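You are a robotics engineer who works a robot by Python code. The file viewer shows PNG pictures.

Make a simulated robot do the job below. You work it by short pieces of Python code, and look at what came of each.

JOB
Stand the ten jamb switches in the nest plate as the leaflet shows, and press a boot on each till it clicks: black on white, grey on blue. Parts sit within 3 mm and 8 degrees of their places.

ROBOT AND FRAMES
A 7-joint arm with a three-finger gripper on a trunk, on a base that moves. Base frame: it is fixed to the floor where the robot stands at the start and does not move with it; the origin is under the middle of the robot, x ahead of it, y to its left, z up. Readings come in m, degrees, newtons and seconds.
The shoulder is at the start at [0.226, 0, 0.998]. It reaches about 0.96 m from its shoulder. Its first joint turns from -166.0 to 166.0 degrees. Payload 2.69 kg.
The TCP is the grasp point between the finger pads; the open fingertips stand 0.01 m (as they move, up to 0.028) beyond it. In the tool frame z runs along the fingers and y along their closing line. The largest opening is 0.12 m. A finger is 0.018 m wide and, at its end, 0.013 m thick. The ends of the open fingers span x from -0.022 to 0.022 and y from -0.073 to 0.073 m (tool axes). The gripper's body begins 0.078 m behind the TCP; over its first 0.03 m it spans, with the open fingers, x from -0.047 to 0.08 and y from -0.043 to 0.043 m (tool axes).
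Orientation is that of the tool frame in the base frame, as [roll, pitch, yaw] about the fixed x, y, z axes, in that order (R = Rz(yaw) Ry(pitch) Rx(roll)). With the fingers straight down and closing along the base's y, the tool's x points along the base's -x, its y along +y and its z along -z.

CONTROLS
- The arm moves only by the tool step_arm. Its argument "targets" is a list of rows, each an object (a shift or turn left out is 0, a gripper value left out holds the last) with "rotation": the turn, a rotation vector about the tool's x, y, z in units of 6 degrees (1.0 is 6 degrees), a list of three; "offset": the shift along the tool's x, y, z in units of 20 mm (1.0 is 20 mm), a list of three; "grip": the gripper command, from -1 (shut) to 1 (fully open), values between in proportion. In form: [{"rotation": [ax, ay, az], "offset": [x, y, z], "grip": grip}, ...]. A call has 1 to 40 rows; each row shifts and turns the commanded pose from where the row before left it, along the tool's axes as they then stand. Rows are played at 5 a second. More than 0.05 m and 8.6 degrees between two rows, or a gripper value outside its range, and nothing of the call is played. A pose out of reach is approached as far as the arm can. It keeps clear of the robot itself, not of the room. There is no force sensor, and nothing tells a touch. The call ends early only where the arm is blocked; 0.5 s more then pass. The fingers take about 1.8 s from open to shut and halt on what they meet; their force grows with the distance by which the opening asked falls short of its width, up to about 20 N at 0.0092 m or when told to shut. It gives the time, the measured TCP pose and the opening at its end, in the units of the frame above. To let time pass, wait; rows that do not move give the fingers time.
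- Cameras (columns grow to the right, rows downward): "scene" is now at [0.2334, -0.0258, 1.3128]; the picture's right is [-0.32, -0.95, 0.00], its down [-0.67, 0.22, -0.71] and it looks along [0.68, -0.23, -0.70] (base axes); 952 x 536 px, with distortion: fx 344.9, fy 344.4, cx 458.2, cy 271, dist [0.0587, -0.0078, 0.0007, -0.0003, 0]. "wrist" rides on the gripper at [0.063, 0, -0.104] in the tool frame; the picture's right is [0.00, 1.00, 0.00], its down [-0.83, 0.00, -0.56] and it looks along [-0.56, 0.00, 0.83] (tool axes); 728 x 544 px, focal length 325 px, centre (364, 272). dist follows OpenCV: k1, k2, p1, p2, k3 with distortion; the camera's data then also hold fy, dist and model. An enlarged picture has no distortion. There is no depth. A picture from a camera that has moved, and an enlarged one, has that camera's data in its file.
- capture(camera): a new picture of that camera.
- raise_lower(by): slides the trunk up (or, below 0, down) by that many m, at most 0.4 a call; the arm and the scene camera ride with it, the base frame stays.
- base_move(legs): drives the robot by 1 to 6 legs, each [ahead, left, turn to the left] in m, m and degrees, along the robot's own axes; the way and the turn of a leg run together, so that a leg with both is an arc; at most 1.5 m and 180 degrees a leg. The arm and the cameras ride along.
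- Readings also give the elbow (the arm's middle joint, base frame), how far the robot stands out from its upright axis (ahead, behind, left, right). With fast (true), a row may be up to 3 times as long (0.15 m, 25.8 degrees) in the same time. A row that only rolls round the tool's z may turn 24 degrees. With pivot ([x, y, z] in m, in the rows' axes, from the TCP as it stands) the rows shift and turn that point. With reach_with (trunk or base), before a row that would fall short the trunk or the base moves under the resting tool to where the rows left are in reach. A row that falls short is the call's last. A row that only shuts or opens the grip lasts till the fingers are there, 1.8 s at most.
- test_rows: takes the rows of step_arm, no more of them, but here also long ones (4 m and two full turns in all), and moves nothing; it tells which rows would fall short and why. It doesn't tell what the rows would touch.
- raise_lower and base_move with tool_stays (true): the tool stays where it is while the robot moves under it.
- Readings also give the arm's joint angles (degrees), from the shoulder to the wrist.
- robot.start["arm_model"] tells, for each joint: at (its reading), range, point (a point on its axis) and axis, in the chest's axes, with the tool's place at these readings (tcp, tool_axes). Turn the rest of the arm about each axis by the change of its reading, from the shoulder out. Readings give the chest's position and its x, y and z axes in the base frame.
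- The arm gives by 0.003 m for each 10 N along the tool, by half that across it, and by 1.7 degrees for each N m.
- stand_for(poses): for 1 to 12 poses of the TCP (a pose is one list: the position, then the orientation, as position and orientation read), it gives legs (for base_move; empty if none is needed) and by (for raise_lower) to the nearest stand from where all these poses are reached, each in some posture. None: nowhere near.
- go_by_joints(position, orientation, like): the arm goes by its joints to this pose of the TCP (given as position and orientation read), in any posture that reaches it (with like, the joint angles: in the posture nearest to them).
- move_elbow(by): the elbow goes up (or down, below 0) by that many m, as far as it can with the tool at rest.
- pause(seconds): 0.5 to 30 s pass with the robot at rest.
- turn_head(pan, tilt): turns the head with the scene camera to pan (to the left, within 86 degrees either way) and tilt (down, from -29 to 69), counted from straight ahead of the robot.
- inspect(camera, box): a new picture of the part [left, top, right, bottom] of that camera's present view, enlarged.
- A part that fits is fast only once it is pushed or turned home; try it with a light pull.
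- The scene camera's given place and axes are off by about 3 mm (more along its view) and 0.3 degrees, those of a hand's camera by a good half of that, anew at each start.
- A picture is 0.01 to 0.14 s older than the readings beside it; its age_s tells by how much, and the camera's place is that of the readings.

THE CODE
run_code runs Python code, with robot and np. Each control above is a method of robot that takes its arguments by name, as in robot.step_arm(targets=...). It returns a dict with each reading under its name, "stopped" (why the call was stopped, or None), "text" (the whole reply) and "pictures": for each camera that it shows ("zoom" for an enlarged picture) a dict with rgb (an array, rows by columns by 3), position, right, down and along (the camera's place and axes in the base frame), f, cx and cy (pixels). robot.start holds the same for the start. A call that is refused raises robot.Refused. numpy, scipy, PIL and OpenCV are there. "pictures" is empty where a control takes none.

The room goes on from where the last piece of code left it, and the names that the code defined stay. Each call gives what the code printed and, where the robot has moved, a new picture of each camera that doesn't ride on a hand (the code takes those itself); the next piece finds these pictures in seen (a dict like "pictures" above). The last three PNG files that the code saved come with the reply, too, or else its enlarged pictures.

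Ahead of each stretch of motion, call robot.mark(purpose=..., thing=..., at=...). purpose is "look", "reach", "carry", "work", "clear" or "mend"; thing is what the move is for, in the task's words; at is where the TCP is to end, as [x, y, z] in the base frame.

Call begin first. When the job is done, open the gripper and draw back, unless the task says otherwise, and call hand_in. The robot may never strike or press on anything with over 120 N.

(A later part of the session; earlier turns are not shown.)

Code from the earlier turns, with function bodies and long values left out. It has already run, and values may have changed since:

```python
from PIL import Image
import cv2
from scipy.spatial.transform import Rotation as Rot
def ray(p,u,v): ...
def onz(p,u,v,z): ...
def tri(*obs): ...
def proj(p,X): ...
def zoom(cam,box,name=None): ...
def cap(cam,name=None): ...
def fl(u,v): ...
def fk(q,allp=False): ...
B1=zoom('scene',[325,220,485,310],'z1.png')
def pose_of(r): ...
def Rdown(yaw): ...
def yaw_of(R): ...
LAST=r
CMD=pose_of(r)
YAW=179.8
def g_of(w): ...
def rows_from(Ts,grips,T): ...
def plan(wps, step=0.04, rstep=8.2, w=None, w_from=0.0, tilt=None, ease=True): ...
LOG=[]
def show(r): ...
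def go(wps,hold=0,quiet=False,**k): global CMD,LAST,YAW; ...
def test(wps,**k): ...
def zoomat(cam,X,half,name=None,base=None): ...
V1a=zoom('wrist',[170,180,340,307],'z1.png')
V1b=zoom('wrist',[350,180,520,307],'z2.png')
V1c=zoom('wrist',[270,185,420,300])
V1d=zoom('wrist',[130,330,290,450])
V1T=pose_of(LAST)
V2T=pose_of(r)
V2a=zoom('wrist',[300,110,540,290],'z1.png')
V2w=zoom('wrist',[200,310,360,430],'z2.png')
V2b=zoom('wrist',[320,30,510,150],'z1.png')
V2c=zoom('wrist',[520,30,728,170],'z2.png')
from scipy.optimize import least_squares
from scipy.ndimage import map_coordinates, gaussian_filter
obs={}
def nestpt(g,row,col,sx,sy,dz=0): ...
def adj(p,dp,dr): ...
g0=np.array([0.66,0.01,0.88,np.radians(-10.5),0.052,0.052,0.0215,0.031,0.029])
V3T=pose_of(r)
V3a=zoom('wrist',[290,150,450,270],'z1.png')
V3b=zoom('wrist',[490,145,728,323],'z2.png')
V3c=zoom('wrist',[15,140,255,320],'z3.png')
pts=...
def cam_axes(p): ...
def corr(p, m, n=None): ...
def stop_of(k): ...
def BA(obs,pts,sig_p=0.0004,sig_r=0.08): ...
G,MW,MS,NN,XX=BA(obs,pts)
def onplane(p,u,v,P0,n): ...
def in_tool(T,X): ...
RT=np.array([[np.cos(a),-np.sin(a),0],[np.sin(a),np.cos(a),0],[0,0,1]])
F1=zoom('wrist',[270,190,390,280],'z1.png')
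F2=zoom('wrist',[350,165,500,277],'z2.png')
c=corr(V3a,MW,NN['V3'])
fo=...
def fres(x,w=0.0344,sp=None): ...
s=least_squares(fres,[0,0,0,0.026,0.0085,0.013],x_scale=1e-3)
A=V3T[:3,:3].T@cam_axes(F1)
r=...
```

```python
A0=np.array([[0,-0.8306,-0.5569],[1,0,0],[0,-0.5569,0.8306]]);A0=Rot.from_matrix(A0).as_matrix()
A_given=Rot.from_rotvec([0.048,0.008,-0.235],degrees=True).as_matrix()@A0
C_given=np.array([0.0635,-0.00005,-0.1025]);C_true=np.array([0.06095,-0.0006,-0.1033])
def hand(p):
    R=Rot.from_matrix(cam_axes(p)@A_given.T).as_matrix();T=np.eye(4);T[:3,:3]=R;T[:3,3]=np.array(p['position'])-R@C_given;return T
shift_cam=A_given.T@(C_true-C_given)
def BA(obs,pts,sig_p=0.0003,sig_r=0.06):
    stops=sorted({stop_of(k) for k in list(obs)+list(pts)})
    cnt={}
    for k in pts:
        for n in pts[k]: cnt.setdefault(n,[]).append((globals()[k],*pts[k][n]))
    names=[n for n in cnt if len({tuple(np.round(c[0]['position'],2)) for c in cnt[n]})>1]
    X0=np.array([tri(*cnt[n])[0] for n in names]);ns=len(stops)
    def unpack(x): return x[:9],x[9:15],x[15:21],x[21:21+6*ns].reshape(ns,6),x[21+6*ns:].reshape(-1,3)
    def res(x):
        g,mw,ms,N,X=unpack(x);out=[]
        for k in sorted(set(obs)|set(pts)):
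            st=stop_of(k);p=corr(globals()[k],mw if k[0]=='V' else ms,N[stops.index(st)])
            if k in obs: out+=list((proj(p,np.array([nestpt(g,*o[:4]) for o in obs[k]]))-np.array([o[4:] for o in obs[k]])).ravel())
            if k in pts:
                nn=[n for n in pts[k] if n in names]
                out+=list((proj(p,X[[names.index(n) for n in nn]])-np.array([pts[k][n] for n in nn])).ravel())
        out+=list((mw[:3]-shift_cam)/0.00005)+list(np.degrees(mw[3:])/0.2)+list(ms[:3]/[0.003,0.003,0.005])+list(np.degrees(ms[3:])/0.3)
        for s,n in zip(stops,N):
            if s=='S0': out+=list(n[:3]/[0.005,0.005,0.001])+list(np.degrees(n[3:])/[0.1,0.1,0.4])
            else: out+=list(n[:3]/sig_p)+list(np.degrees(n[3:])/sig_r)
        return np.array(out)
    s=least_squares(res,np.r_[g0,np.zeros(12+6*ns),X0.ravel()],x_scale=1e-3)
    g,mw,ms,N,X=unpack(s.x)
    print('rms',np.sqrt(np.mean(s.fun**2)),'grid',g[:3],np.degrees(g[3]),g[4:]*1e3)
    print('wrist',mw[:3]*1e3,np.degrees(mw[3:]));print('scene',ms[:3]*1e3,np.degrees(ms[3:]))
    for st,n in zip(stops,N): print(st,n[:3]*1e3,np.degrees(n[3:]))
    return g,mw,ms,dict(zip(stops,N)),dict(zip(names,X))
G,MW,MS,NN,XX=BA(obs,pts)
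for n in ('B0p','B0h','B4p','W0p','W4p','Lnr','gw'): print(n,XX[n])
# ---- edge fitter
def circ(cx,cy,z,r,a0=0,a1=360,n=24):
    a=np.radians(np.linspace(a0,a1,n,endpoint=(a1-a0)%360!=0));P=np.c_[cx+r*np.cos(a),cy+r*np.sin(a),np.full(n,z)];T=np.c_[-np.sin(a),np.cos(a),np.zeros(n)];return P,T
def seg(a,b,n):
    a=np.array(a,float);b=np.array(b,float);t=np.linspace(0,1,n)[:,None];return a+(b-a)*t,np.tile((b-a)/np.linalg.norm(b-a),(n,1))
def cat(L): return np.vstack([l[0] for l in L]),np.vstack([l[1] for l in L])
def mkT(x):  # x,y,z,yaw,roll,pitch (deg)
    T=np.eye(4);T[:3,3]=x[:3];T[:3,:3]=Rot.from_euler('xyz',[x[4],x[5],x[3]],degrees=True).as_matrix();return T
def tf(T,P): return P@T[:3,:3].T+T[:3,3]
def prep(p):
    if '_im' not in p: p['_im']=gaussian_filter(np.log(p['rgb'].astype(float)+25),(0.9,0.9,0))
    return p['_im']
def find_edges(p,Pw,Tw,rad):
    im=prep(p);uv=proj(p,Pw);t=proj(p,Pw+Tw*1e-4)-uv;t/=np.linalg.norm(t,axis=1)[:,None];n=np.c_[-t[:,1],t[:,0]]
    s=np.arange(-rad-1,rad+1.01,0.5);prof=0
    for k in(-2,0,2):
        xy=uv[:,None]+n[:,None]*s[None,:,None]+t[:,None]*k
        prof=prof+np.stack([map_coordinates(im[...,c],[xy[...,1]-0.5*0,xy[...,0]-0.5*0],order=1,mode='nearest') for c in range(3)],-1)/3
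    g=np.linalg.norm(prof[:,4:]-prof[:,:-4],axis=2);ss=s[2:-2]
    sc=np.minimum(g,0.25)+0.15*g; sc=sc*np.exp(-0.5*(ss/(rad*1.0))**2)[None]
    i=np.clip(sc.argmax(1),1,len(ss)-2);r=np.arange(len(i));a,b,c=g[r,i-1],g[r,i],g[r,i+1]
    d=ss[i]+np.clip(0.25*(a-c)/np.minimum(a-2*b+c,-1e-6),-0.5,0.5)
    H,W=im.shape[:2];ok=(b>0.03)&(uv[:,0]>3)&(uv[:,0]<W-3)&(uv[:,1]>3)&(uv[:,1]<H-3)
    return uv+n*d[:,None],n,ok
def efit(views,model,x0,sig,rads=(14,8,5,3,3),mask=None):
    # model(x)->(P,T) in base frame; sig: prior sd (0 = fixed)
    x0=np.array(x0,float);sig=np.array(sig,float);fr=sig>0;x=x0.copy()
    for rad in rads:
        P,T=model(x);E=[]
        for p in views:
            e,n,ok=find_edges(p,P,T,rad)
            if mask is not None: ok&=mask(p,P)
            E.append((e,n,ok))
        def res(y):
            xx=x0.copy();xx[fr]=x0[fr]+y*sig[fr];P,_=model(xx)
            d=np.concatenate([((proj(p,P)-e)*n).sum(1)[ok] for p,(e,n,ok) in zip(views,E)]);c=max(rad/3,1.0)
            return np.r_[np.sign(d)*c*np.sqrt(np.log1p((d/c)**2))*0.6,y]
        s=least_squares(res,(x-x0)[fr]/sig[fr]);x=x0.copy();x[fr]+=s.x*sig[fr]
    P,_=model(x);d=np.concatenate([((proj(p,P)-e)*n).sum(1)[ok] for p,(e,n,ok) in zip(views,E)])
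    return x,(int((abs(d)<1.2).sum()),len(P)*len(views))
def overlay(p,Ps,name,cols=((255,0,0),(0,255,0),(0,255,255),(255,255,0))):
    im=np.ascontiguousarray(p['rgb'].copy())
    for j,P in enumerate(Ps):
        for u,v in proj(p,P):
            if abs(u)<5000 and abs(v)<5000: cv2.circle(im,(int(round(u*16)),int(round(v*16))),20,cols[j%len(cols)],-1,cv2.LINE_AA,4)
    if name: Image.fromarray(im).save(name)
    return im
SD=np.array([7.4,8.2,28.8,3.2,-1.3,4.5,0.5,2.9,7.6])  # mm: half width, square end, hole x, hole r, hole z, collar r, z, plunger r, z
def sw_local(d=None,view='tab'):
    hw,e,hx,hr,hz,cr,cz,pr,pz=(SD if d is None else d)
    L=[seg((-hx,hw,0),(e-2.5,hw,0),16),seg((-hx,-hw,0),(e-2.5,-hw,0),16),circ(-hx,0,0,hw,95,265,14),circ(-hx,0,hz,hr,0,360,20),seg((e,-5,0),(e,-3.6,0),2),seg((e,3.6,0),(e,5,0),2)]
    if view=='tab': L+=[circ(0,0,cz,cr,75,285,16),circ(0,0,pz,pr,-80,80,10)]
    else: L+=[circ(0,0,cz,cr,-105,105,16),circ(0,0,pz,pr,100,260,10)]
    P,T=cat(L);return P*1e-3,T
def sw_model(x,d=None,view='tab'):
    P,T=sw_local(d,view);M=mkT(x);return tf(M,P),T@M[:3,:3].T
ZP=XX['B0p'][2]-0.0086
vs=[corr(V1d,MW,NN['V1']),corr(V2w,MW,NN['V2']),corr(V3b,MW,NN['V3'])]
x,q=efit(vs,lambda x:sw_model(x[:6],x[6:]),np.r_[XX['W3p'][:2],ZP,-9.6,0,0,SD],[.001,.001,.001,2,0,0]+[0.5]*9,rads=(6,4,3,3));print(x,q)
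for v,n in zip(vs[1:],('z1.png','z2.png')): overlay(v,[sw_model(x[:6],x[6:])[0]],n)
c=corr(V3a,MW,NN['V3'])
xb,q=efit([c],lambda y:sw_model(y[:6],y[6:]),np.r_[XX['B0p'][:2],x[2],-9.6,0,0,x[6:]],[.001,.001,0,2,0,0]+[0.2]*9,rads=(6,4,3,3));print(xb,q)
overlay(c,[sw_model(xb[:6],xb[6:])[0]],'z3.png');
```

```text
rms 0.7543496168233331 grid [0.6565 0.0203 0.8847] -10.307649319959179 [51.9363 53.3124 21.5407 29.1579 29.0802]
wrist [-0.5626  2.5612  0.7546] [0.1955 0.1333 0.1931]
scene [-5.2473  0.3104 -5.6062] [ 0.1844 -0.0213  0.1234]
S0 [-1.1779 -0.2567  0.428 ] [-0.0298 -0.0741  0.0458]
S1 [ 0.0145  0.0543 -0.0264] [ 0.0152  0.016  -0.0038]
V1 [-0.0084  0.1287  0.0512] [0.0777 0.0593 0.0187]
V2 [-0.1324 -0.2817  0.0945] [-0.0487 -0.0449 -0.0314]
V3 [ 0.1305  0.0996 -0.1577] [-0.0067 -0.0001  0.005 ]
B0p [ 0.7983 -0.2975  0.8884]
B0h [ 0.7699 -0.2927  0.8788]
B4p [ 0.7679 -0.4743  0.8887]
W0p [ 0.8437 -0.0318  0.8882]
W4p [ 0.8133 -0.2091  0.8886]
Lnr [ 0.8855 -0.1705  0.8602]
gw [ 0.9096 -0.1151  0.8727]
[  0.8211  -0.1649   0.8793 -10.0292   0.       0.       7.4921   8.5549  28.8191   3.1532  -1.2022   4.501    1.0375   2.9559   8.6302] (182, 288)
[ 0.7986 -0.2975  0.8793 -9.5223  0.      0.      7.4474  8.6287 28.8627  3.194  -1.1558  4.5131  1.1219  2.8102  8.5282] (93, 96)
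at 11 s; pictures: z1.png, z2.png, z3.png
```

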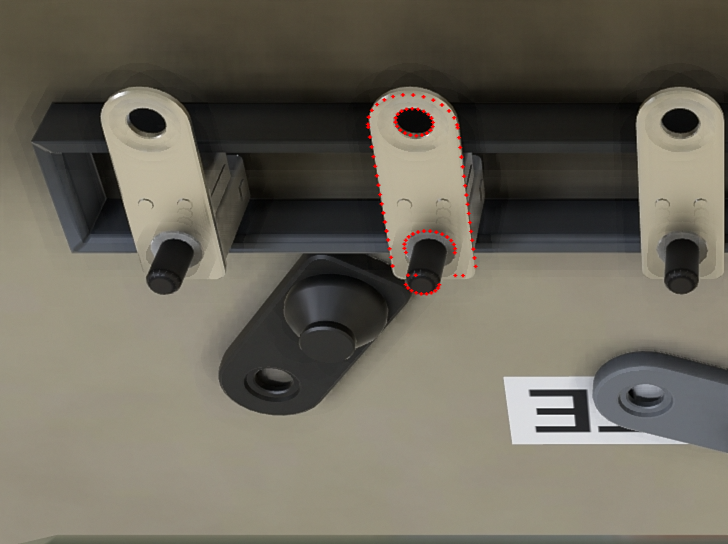

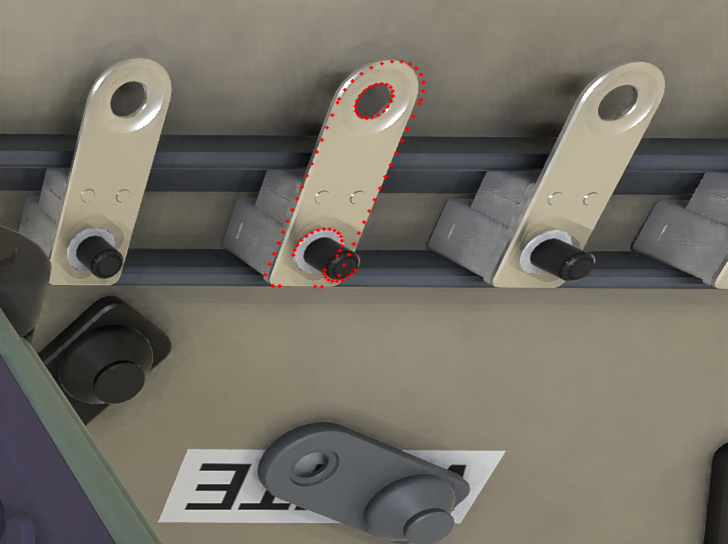

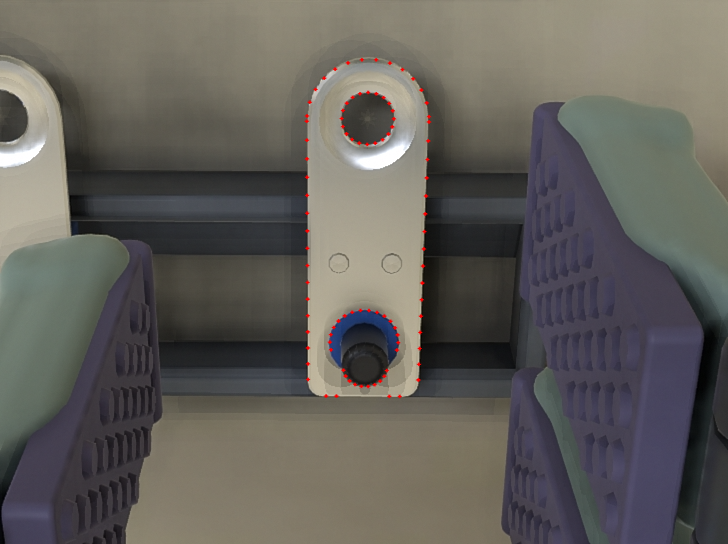

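```python
def sw_local(d=None,cam=None):
    # cam: camera position in the switch frame, to choose silhouette edges
    hw,e,hx,hr,hz,cr,cz,pr,pz,th,rx,ry,rr=(SD if d is None else d)
    cam=np.array([-60,0,130.]) if cam is None else cam*1e3
    P,T=cat([seg((-hx,hw,0),(e-2.5,hw,0),16),seg((-hx,-hw,0),(e-2.5,-hw,0),16),circ(-hx,0,0,hw,97,263,14),seg((e,-5,0),(e,-3.6,0),2),seg((e,3.6,0),(e,5,0),2)])
    out=P[:,:2]-np.c_[np.clip(P[:,0],-hx,e-hw),np.zeros(len(P))];out[:32,0]=0;out[-4:,1]=0
    facing=(out*(cam[:2]-P[:,:2])).sum(1)>0;P[facing,2]=-th
    az=np.degrees(np.arctan2(cam[1],cam[0]))
    L=[(P,T),circ(-hx,0,hz,hr,0,360,20),circ(0,0,cz,cr,az-100,az+100,16),circ(0,0,pz,pr,az+100,az+260,12),circ(-rx,ry,0,rr,0,360,8),circ(-rx,-ry,0,rr,0,360,8)]
    P,T=cat(L);return P*1e-3,T
def sw_model(x,p,d=None):
    M=mkT(x);P,T=sw_local(d,in_tool(M,np.array(p['position'])));return tf(M,P),T@M[:3,:3].T
def efit(views,model,x0,sig,rads=(14,8,5,3,3),mask=None):
    x0=np.array(x0,float);sig=np.array(sig,float);fr=sig>0;x=x0.copy()
    for rad in rads:
        E=[]
        for p in views:
            P,T=model(x,p);e,n,ok=find_edges(p,P,T,rad)
            if mask is not None: ok&=mask(p,P)
            E.append((e,n,ok))
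        def dd(xx): return np.concatenate([((proj(p,model(xx,p)[0])-e)*n).sum(1)[ok] for p,(e,n,ok) in zip(views,E)])
        def res(y):
            xx=x0.copy();xx[fr]=x0[fr]+y*sig[fr];d=dd(xx);c=max(rad/3,1.0)
            return np.r_[np.sign(d)*c*np.sqrt(np.log1p((d/c)**2))*0.6,y]
        s=least_squares(res,(x-x0)[fr]/sig[fr],diff_step=None,max_nfev=25);x=x0.copy();x[fr]+=s.x*sig[fr]
    d=dd(x)
    return x,(int((abs(d)<1.2).sum()),sum(len(e[0]) for e in E))
SD=np.array([7.45,8.5,28.8,3.2,-1.2,4.5,1.0,2.85,8.5,1.2,10.6,3.38,1.3])
for nm in ('W3p','W4p'):
    x,q=efit(vs,lambda x,p:sw_model(x[:6],p,x[6:]),np.r_[XX[nm][:2],ZP,-9.6,0,0,SD],[.001,.001,.001,2,2,3]+[0.4]*13,rads=(6,4,3,3));print(x,q)
for v,n in zip(vs[1:],('z1.png','z2.png')): overlay(v,[sw_model(x[:6],v,x[6:])[0]],n)
vb=[corr(V3c,MW,NN['V3']),corr(B1,MS,NN['S1'])]
xb,q=efit(vb,lambda y,p:sw_model(y[:6],p,y[6:]),np.r_[XX['B4p'][:2],x[2],-9.6,0,0,x[6:]],[.001,.001,.001,2,2,3]+[0.2]*13,rads=(6,4,3,3));print(xb,q)
overlay(vb[0],[sw_model(xb[:6],vb[0],xb[6:])[0]],'z3.png');
```

```text
[ 0.821  -0.1648  0.8804 -9.6423 -0.1553 -3.3668  7.3503  8.0022 28.6871  3.1459 -0.5513  4.569   0.4283  2.7815  8.2191  0.4247 10.7028  3.3436  1.3084] (308, 342)
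[ 0.8136 -0.2091  0.8804 -9.526   0.3938 -3.2375  7.3037  7.8917 28.839   3.1326 -0.6697  4.581   0.3612  2.6274  8.0913  0.5984 10.8467  3.3791  1.3635] (305, 342)
[ 0.7688 -0.4745  0.8804 -9.7768 -0.7275 -3.2016  7.3564  7.8232 28.8043  3.1722 -0.4838  4.5174  0.3744  2.629   8.099   0.8009 10.8758  3.3544  1.2901] (203, 228)
at 11 s; pictures: z1.png, z2.png, z3.png
```

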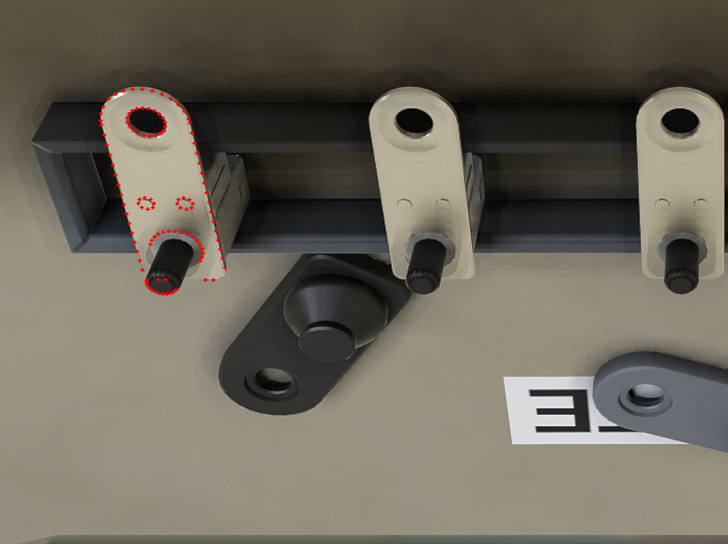

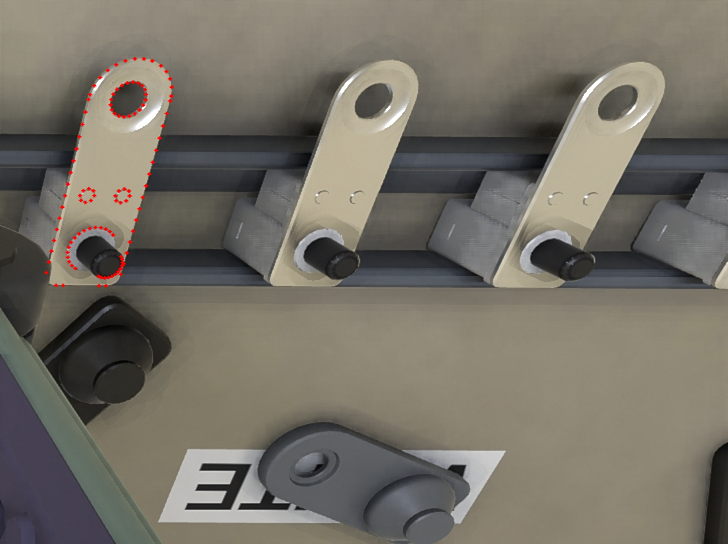

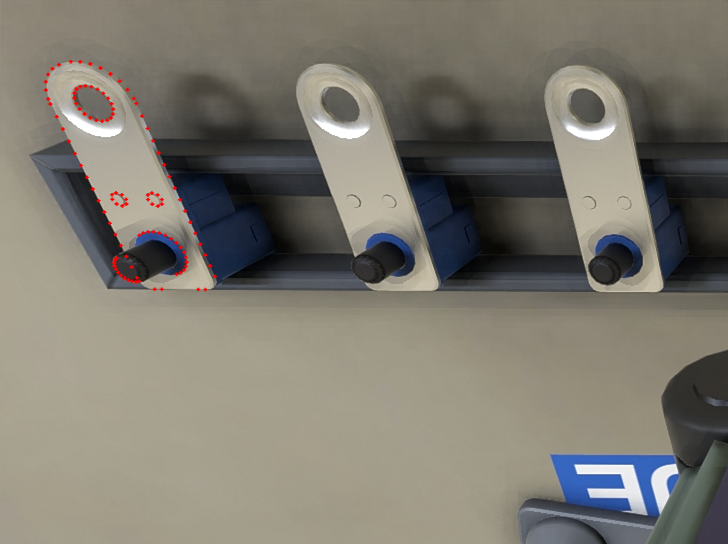

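```python
SD=np.array([7.33,7.9,28.8,3.15,-0.55,4.55,0.4,2.68,8.15,0.6,10.8,3.36,1.33])
xw2,q=efit([vs[0],vs[1],vs[2]],lambda x,p:sw_model(x,p),np.r_[XX['W2p'][:2],0.8804,-9.6,0,-3.3],[.001,.001,.001,2,2,3],rads=(6,4,3,3));print(xw2,q)
Mw=mkT(xw2);Mb=mkT(xb[:6]);Mw4=mkT(x[:6])
for hw in (0.0062,0.0066):
  for n,uv in dict(botnear=(448,198),botfar=(427,249),stepnear=(486,171),stepfar=(468,207),topfar=(492,283)).items():
    print('W',hw,n,in_tool(Mw,onplane(vs[2],*uv,Mw[:3,3]-Mw[:3,1]*hw,Mw[:3,1]))*1e3)
  for n,uv in dict(botnear=(256,203),botfar=(274,250),stepnear=(220,176),stepfar=(236,209),topfar=(216,283)).items():
    print('B',hw,n,in_tool(Mb,onplane(vb[0],*uv,Mb[:3,3]+Mb[:3,1]*hw,Mb[:3,1]))*1e3)
def crop(p,box,name,k=4):
    im=Image.fromarray(p['rgb']).crop(box);im=im.resize((im.width*k,im.height*k),Image.BICUBIC);a=np.array(im).astype(float);a=255*(a/255)**0.6;Image.fromarray(a.astype(np.uint8)).save(name)
crop(V3b,(410,140,620,300),'z1.png');crop(V3c,(100,140,310,300),'z2.png')
Z=zoom('wrist',[608,165,728,255],'z3.png')
```

```text
[ 0.8286 -0.1205  0.8803 -9.717  -0.9973 -3.2604] (291, 342)
W 0.0062 botnear [ -3.8422  -6.2    -19.6563]
W 0.0062 botfar [  7.5427  -6.2    -19.1806]
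W 0.0062 stepnear [-11.6234  -6.2    -13.801 ]
W 0.0062 stepfar [ -3.8649  -6.2    -14.0946]
W 0.0062 topfar [ 7.4773 -6.2    -1.1375]
B 0.0062 botnear [ -3.3225   6.2    -19.7229]
B 0.0062 botfar [  7.1479   6.2    -19.3249]
B 0.0062 stepnear [-11.1267   6.2    -13.6129]
B 0.0062 stepfar [ -3.9883   6.2    -14.0694]
B 0.0062 topfar [ 7.2477  6.2    -1.767 ]
W 0.0066 botnear [ -3.9961  -6.6    -19.2182]
W 0.0066 botfar [  7.3638  -6.6    -18.7435]
W 0.0066 stepnear [-11.7601  -6.6    -13.3758]
W 0.0066 stepfar [ -4.0187  -6.6    -13.6688]
W 0.0066 topfar [ 7.2986 -6.6    -0.7402]
B 0.0066 botnear [ -3.4949   6.6    -19.2309]
B 0.0066 botfar [  6.9503   6.6    -18.8338]
B 0.0066 stepnear [-11.2802   6.6    -13.1356]
B 0.0066 stepfar [ -4.1591   6.6    -13.591 ]
B 0.0066 topfar [ 7.0499  6.6    -1.3183]
at 11 s; pictures: z1.png, z2.png, z3.png
```

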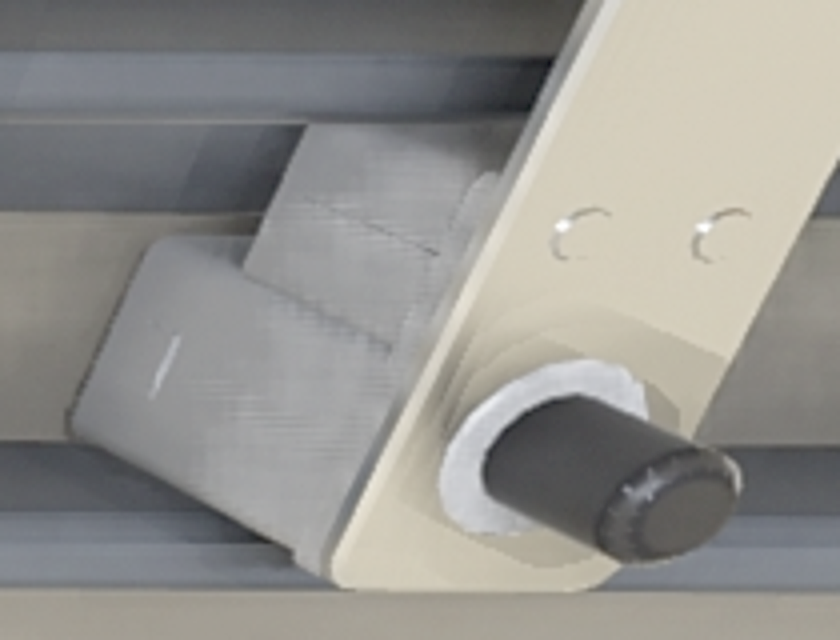

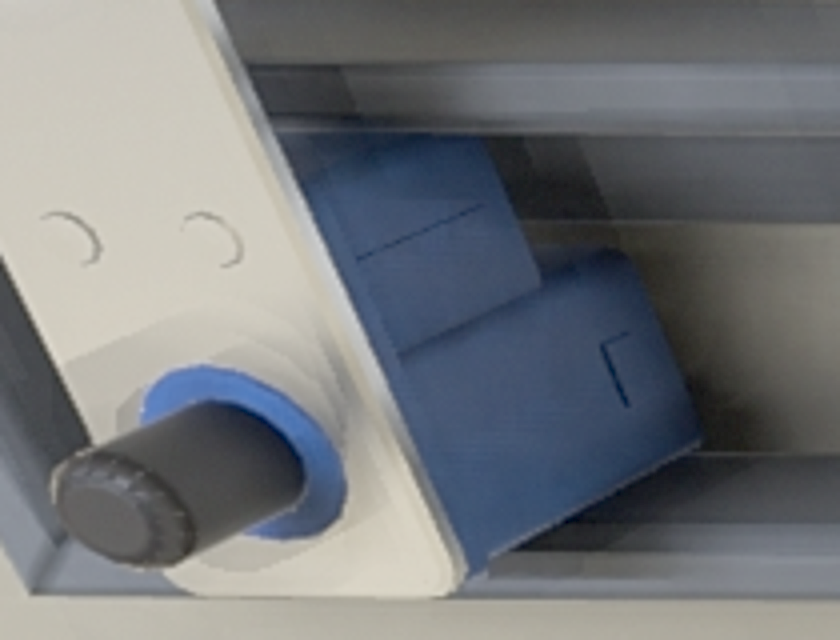

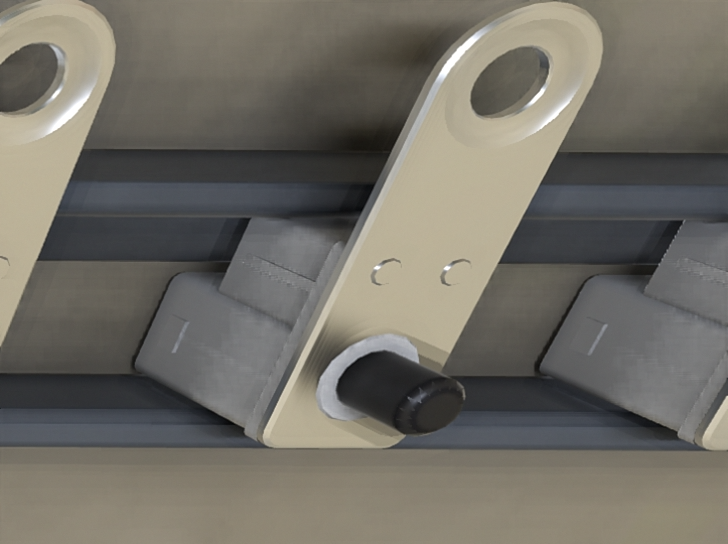

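```python
c=corr(V3a,MW)
xs,q=efit([c],lambda x,p:sw_model(x,p),np.r_[XX['B0p'][:2],0.8804,-9.6,0,-3.3],[.001,.001,0.0002,2,0,0.2],rads=(6,4,3,3));print(xs,q)
TIP=0.0255
def sw_grasp(xs):
    M=mkT([*xs[:4],0,xs[5]]);return tf(M,np.array([[-0.007,0,TIP-0.005]]))[0]
gp=sw_grasp(xs);print(gp, 'hand-cmd',(hand(V3a)[:3,3]-CMD[:3,3])*1e3)
TILT=np.array([0,-3.3,0])
robot.mark(purpose='reach',thing='first blue jamb switch',at=[float(v) for v in gp])
yw=180+xs[3]-0.2
r=go([(gp[0]-0.001,gp[1],gp[2]+0.02,yw),(*gp,yw)],step=[0.02,0.012],hold=1)
def look(X=None,half=80,name=None):
    b=cap('wrist');H=hand(b)
    if X is None: X=tf(H,np.array([[0.008,0,0.02]]))[0]
    z=zoomat('wrist',X,half,name,corr(b,MW));return corr(z,MW),H
c,H=look(half=130)
x1,q=efit([c],lambda x,p:sw_model(x,p),xs,[.001,.001,0.001,2,0,0.2]);print(x1,q,'in hand',in_tool(H,x1[:3])*1e3,'hand-cmd',(H[:3,3]-CMD[:3,3])*1e3)
overlay(c,[sw_model(x1,c)[0]],'z1.png');
sc_=cap('scene');zoomat('scene',gp-[0,0,0.015],80,'z2.png',corr(sc_,MS));
```

```text
[ 0.7985 -0.2976  0.8806 -9.6022  0.     -3.3027] (107, 114)
[ 0.7904 -0.2963  0.9007] hand-cmd [-0.2859  0.5366 -0.1021]
t 11.9 pos [0.7905, -0.2942, 0.901] ori [-180.0, 3.0, 170.3] w 0.0344 | err mm [0.1 2.1 0.3] deg [-0.01  0.3  -0.1 ] | q [51.8, 103.6, -80.0, 105.1, -76.7, 94.2, -124.8] stopped None
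[ 0.7991 -0.2969  0.8808 -9.6769  0.     -3.2996] (112, 114) in hand [-7.0001 -0.7079 20.4774] hand-cmd [0.8498 1.4774 0.1715]
at 12 s; pictures: scene, z1.png, z2.png
```

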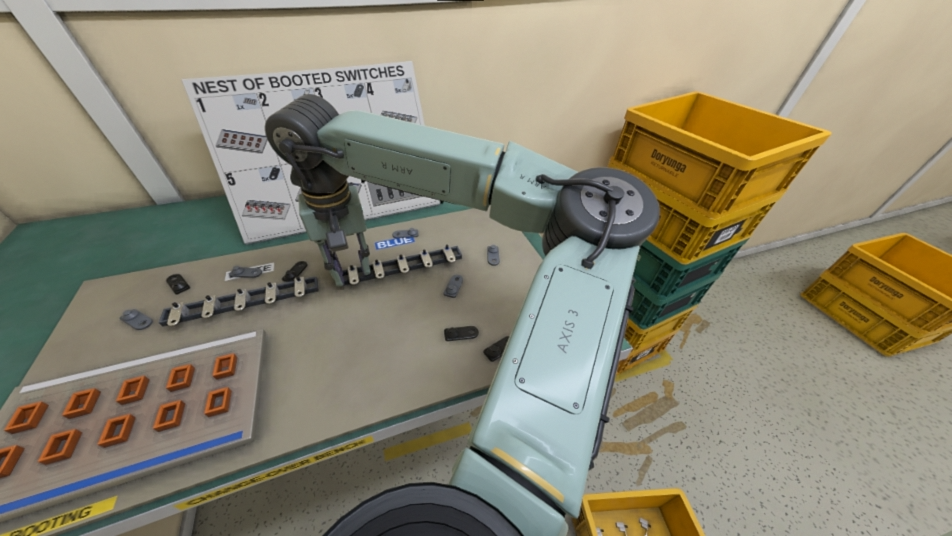

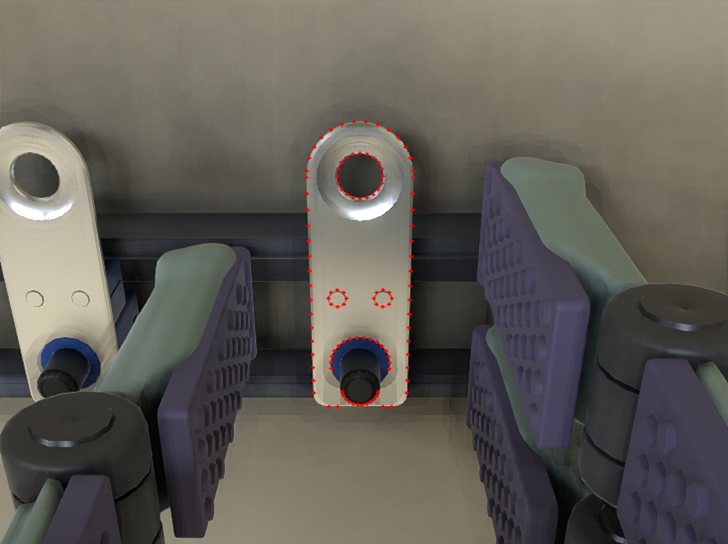

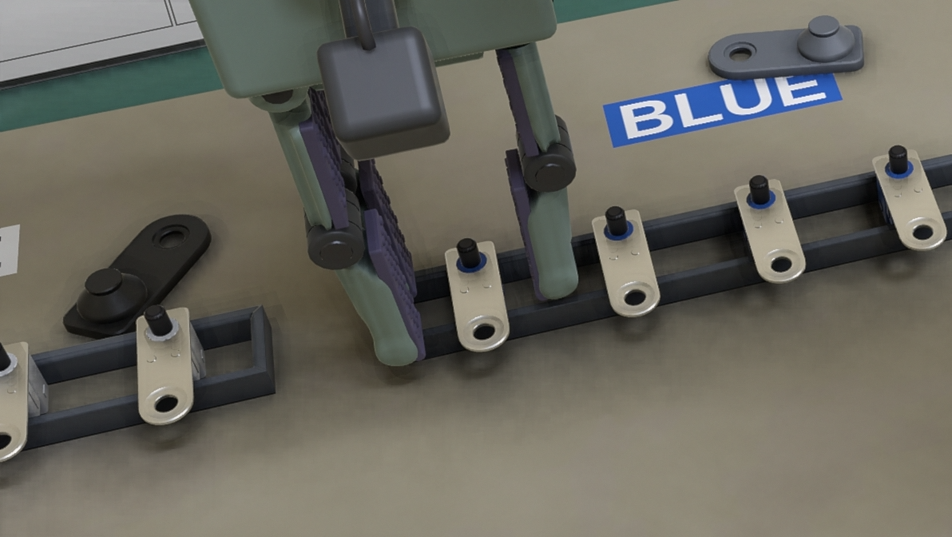

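```python
def grip(w,n=1):
    global LAST
    r=robot.step_arm(targets=[{'grip':g_of(w)}]*n);LAST=r;show(r);return r
r=grip(0.0)
c,H=look(half=100)
x2,q=efit([c],lambda x,p:sw_model(x,p),x1,[.001,.001,0.001,2,2,2]);print(x2,q,'in hand',in_tool(H,x2[:3])*1e3,'hand-cmd',(H[:3,3]-CMD[:3,3])*1e3)
overlay(c,[sw_model(x2,c)[0]],'z1.png');CG=c;CGH=H
zoomat('scene',gp-[0,0,0.015],80,'z2.png',corr(sc_,MS));
```

```text
t 12.6 pos [0.7905, -0.2943, 0.9008] ori [-180.0, 3.0, 170.3] w 0.0146 | err mm [0.1 2.  0.1] deg [-0.01  0.3  -0.1 ] | q [51.9, 103.6, -80.0, 105.1, -76.7, 94.2, -124.8] stopped None
[ 0.7993 -0.2965  0.8809 -9.7258 -0.1726 -3.4536] (102, 114) in hand [-7.146  -0.1614 20.3402] hand-cmd [0.8459 1.3781 0.1688]
at 13 s; pictures: scene, z1.png, z2.png
```

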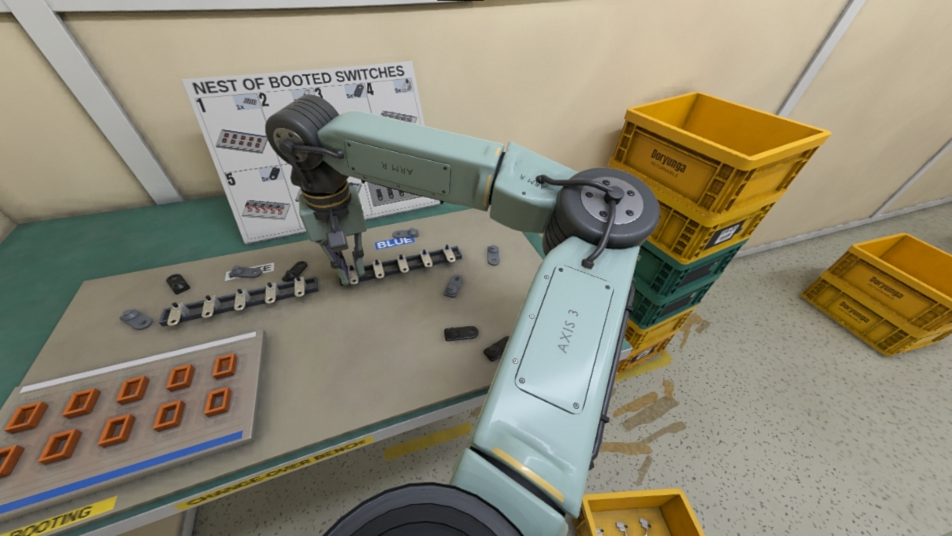

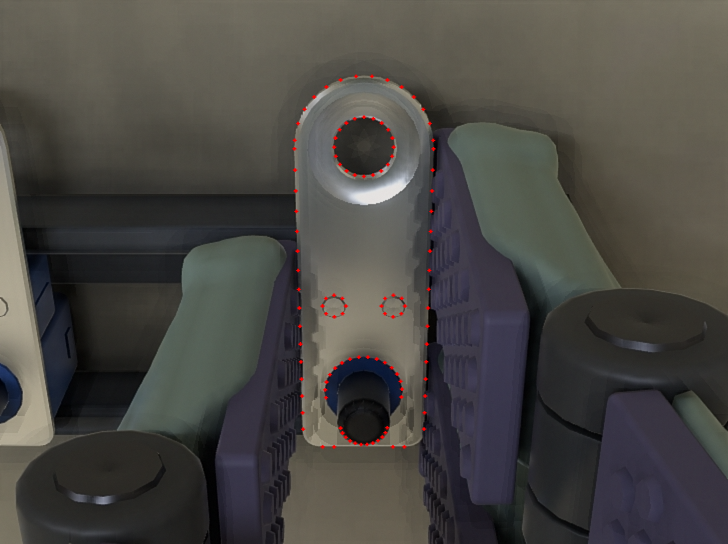

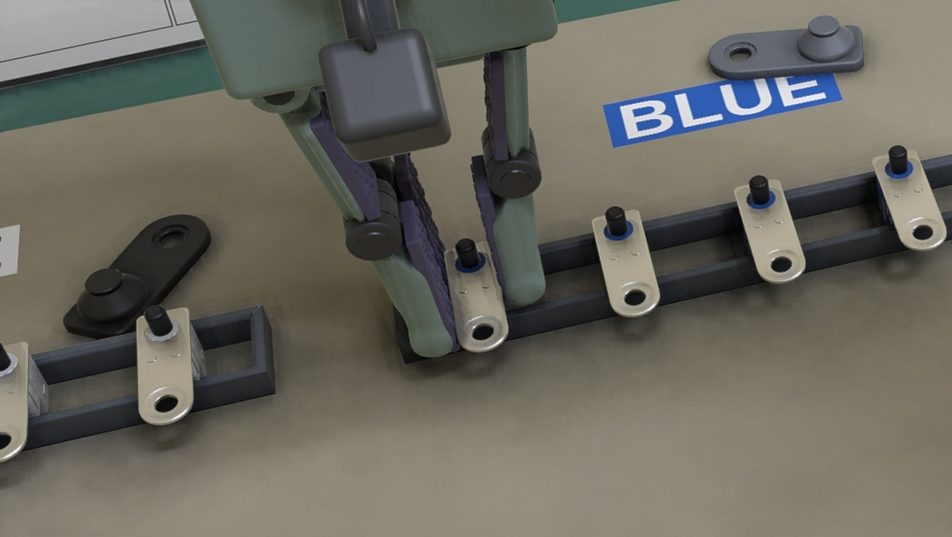

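```python
def nest_model(g,p,which=None):
    # g: x0,y0,z0,yaw deg,pitch,gap,W,L,height ; returns silhouette points (outward normal is to the right of the tangent)
    M=mkT([g[0],g[1],g[2],g[3],0,0]);cam=in_tool(M,np.array(p['position']));L=[]
    for row in(0,1):
        for col in range(5):
            if which is not None and (row,col) not in which: continue
            c=np.array([row*g[5],-(col-2)*g[4]]);hx,hy=g[7]/2,g[6]/2
            for nx,ny in((1,0),(0,1),(-1,0),(0,-1)):
                n=np.array([nx,ny]);t=np.array([-ny,nx]);m=c+n*[hx,hy];h=abs(t@[hx,hy])-0.002
                z=-g[8] if (cam[:2]-m)@n>0 else 0
                L.append(seg((*(m-t*h),z),(*(m+t*h),z),6))
    P,T=cat(L);return tf(M,P),T@M[:3,:3].T
def nest_mask(p,P):
    # orange on one side, pale plate on the other, near the point
    if '_m' not in p:
        a=p['rgb'].astype(float);R,Gc,B=a[...,0],a[...,1],a[...,2]
        org=(R>1.45*Gc)&(R>2*B)&(R>50);pale=(R<1.3*Gc)&(R>0.9*Gc)&(B<1.22*Gc)&(B>0.7*Gc)&(Gc>75)
        k=max(5,int(p['f']/110))|1
        fo=cv2.blur(org.astype(np.float32),(2*k+1,2*k+1));fp=cv2.blur(pale.astype(np.float32),(2*k+1,2*k+1))
        p['_m']=(fo>0.05)&(fp>0.05)&(fo+fp>0.7)
    uv=np.round(proj(p,P)).astype(int);H,W=p['_m'].shape;ok=(uv[:,0]>=0)&(uv[:,0]<W)&(uv[:,1]>=0)&(uv[:,1]<H)
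    out=np.zeros(len(P),bool);out[ok]=p['_m'][uv[ok,1],uv[ok,0]];return out
vn=[corr(v,MW,NN[s]) for v,s in((V1a,'V1'),(V1b,'V1'),(V1c,'V1'),(V2a,'V2'),(V2b,'V2'),(V2c,'V2'))]
GN,q=efit(vn,nest_model,[*G[:3],np.degrees(G[3]),G[4],G[5],G[6],G[7],0.0107],[.001,.001,.001,.5,.0005,.0005,.0005,.0005,.001],rads=(5,4,3),mask=nest_mask);print(GN*[1,1,1,1,1e3,1e3,1e3,1e3,1e3],q)
def nest_c(g,row,col): return tf(mkT([g[0],g[1],g[2],g[3],0,0]),np.array([[row*g[5],-(col-2)*g[4],0]]))[0]
BODYX=-0.0027;BODYH=0.0198
def seat_pose(g,row,col):   # switch frame when seated
    c=nest_c(g,row,col);M=mkT([c[0],c[1],c[2]-g[8]+BODYH,g[3]+180*row,0,0]);M[:3,3]-=M[:3,0]*BODYX;return M
INH=np.linalg.inv(H)@mkT(x2)
Ht=seat_pose(GN,0,0)@np.linalg.inv(INH);print(Ht[:3,3],Rot.from_matrix(Ht[:3,:3]).as_euler('xyz',degrees=True))
robot.mark(purpose='carry',thing='blue jamb switch to its nest',at=[float(v) for v in Ht[:3,3]])
p0=CMD[:3,3].copy();up=-CMD[:3,2]
go([(*(p0+up*0.016),YAW)],step=0.008,quiet=True)
TILT=np.zeros(3);yw=GN[3]+180
t=Ht[:3,3]
r=go([(p0[0]-0.015,p0[1]+0.005,0.95,YAW),(p0[0]-0.06,p0[1]+0.06,0.962,YAW),(t[0],t[1]-0.02,0.958,yw),(t[0],t[1],t[2]+0.02,yw)],step=[0.025,0.04,0.045,0.02],hold=1)
cw=corr(cap('wrist','w.png'),MW)
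c,H=look(half=100)
Ms=H@INH;e=Rot.from_matrix(Ms[:3,:3]).as_euler('xyz',degrees=True)
x3,q=efit([c],lambda x,p:sw_model(x,p),[*Ms[:3,3],e[2],e[0],e[1]],[.001,.001,0.001,2,2,2]);print(x3,q,'in hand',in_tool(H,x3[:3])*1e3,'hand-cmd',(H[:3,3]-CMD[:3,3])*1e3)
overlay(c,[sw_model(x3,c)[0],nest_model(GN,c)[0]],'z1.png');
```

```text
[  0.6565   0.0202   0.8846 -10.3325  51.9562  53.2669  21.6387  29.2449  10.8259] (490, 1440)
[0.6709 0.1233 0.9139] [179.9088  -0.3921 169.6179]
t 16.7 pos [0.6714, 0.124, 0.9339] ori [179.7, 0.1, 169.5] w 0.0146 | err mm [ 0.5  0.7 -0. ] deg [-0.3  -0.1   0.17] | q [-3.6, 110.6, -83.4, 94.9, -68.9, 94.3, -78.5] stopped None
[  0.6796   0.1232   0.915  -10.4018  -0.2009  -0.4018] (91, 114) in hand [-7.2279 -0.1852 20.4367] hand-cmd [1.6071 1.2716 1.4703]
at 17 s; pictures: scene, w.png, z1.png
```

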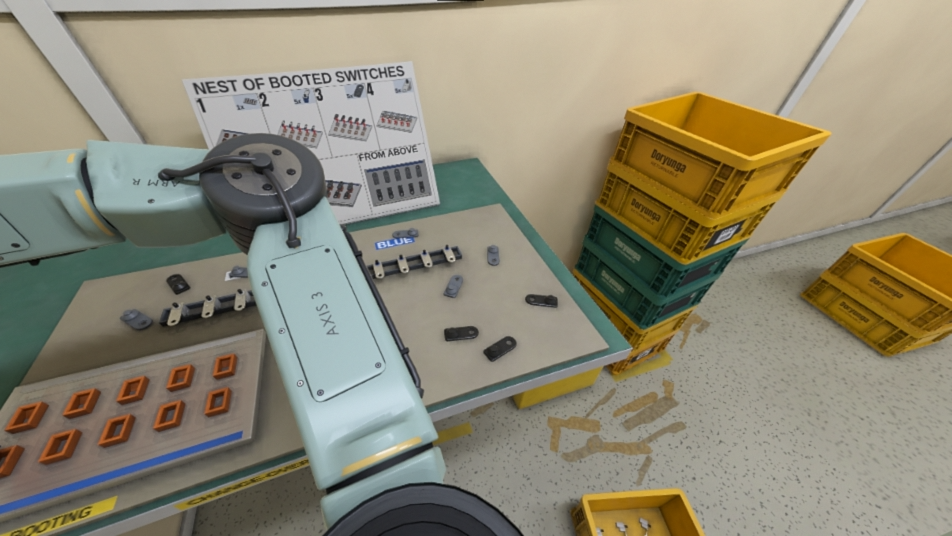

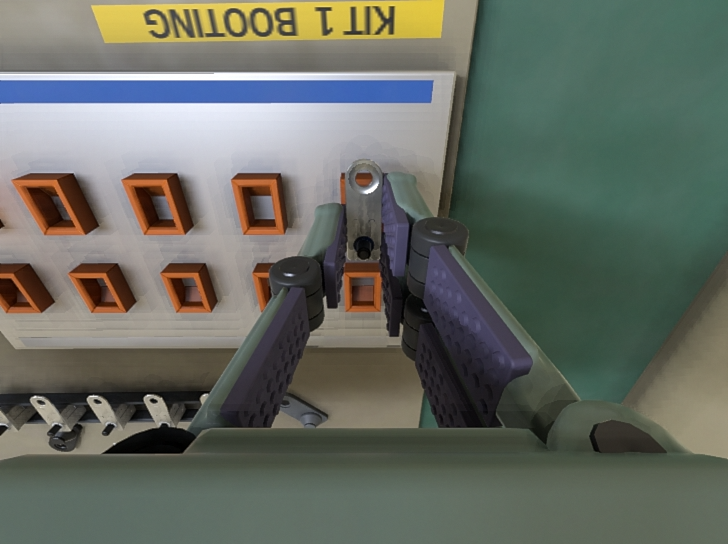

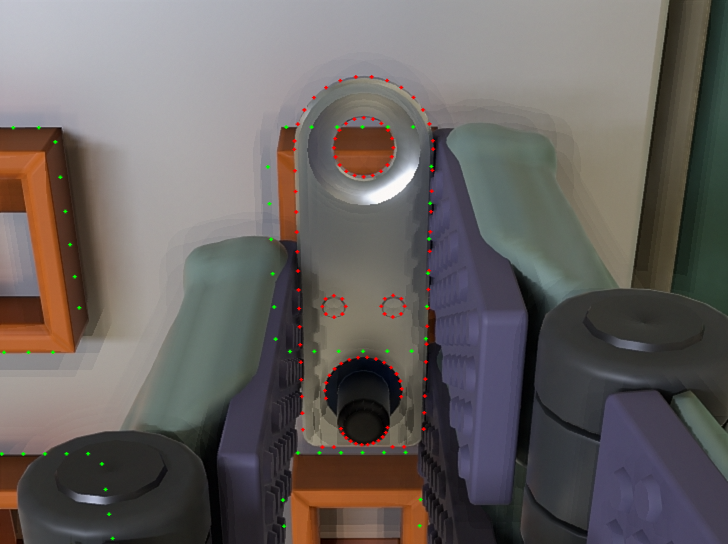

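```python
def fit_nests(cols,rows=(0,1),g=None,name=None):
    g=GN if g is None else g
    b=corr(cap('wrist'),MW);views=[]
    for cs in cols:
        X=np.mean([nest_c(g,r_,c_) for r_ in rows for c_ in np.atleast_1d(cs)],0)
        views.append(corr(zoomat('wrist',X,125,None,b),MW))
    gg,q=efit(views,nest_model,g,[.002,.002,.002,.5,0,0,0,0,0],rads=(14,7,4,3),mask=nest_mask)
    if name: overlay(views[0],[nest_model(gg,views[0])[0]],name)
    return gg,q,views
g1,q,vv=fit_nests([(0,1),(2,3)],name='z1.png');print((g1-GN)[:4]*[1e3,1e3,1e3,1],q)
overlay(vv[1],[nest_model(g1,vv[1])[0]],'z2.png')
def eul(M): return Rot.from_matrix(M[:3,:3]).as_euler('xyz',degrees=True)
Mt=seat_pose(g1,0,0);Ms=mkT(x3)
bot=lambda M: tf(M,np.array([[BODYX,0,-0.016]]))[0]
print('need',(bot(Mt)-bot(Ms))*1e3,eul(Mt),eul(Ms))
```

```text
[ 0.1359  1.2638  0.2777 -0.0418] (154, 480)
need [ -1.7222   0.0451 -21.1252] [  0.       0.     -10.3744] [ -0.2009  -0.4018 -10.4018]
at 17 s; pictures: z1.png, z2.png
```

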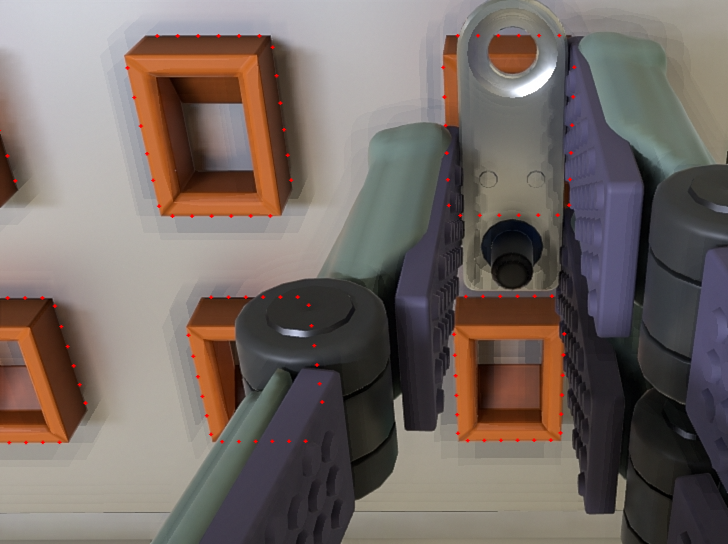

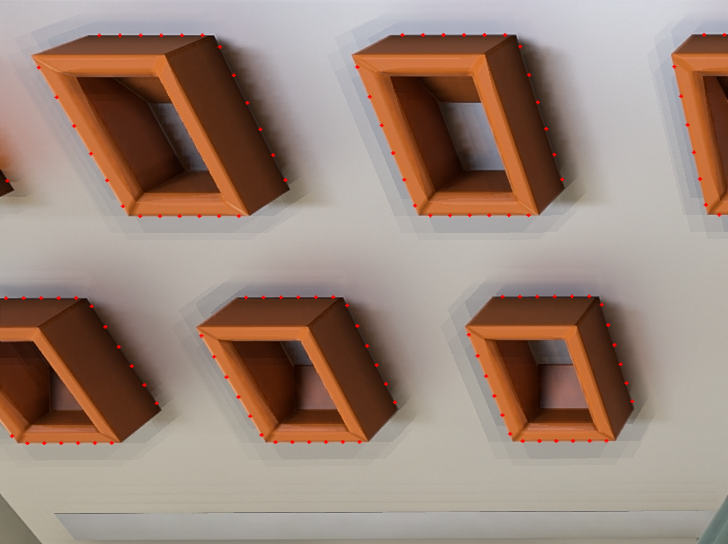

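```python
def rel(d,dyaw=0,**k): return go([(*(CMD[:3,3]+np.array(d)),YAW+dyaw)],**k)
def held_switch(name=None):
    c,H=look(half=100);Ms=H@INH;e=eul(Ms)
    x,q=efit([c],lambda x,p:sw_model(x,p),[*Ms[:3,3],e[2],e[0],e[1]],[.0007,.0007,0.0004,1,0.5,0.5],rads=(8,5,3,3))
    if name: overlay(c,[sw_model(x,c)[0]],name)
    print('switch in hand',in_tool(H,x[:3])*1e3,'eul',x[3:].round(2),q,'hand-cmd',(H[:3,3]-CMD[:3,3])*1e3)
    return mkT(x),H
rel([-0.0017,0,-0.009],step=0.005,hold=1)
Ms,H=held_switch()
g1,q,vv=fit_nests([(0,1),(2,3)],g=g1,name='z1.png');print((g1-GN)[:4]*[1e3,1e3,1e3,1],q)
Mt=seat_pose(g1,0,0);print('need',(bot(Mt)-bot(Ms))*1e3)
```

```text
t 17.5 pos [0.6696, 0.1244, 0.9254] ori [179.7, 0.1, 169.5] w 0.0146 | err mm [0.4 1.1 0.5] deg [-0.3  -0.1   0.17] | q [-3.4, 110.0, -83.9, 95.9, -69.4, 93.5, -78.0] stopped None
switch in hand [-7.1875 -0.1824 20.3216] eul [-10.44   0.18  -0.52] (93, 114) hand-cmd [ 1.3103 -0.1332  1.6728]
[-0.1878  0.4133  0.3282 -0.0662] (139, 480)
need [ -0.0201   0.4789 -12.3872]
at 18 s; pictures: scene, z1.png
```

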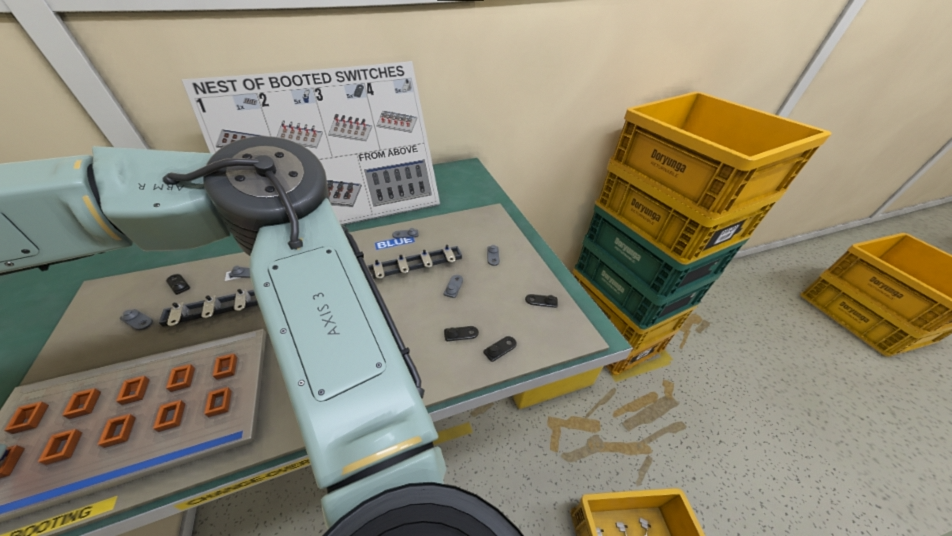

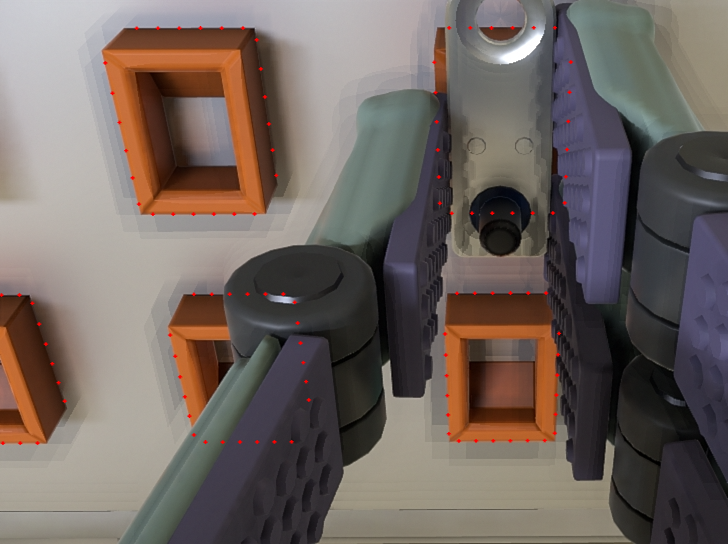

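```python
rel([0,0.0004,-0.0126],step=0.004,hold=1)
Ms,H=held_switch('z2.png')
g1,q,vv=fit_nests([(0,1),(2,3)],g=g1,name='z1.png');print((g1-GN)[:4]*[1e3,1e3,1e3,1],q)
Mt=seat_pose(g1,0,0);print('need',(bot(Mt)-bot(Ms))*1e3)
```

```text
t 18.8 pos [0.6694, 0.1247, 0.9143] ori [179.7, 0.1, 169.5] w 0.0146 | err mm [0.2 1.  2. ] deg [-0.3  -0.1   0.17] | q [-3.4, 109.2, -84.7, 96.6, -70.3, 92.6, -77.7] stopped None
switch in hand [-7.2559 -0.1878 20.4206] eul [-10.38   0.04  -0.39] (90, 114) hand-cmd [0.3808 0.622  2.2703]
[-0.7308  1.0541 -0.1463  0.1284] (130, 480)
need [ 0.003   0.1188 -0.766 ]
at 19 s; pictures: scene, z2.png, z1.png
```

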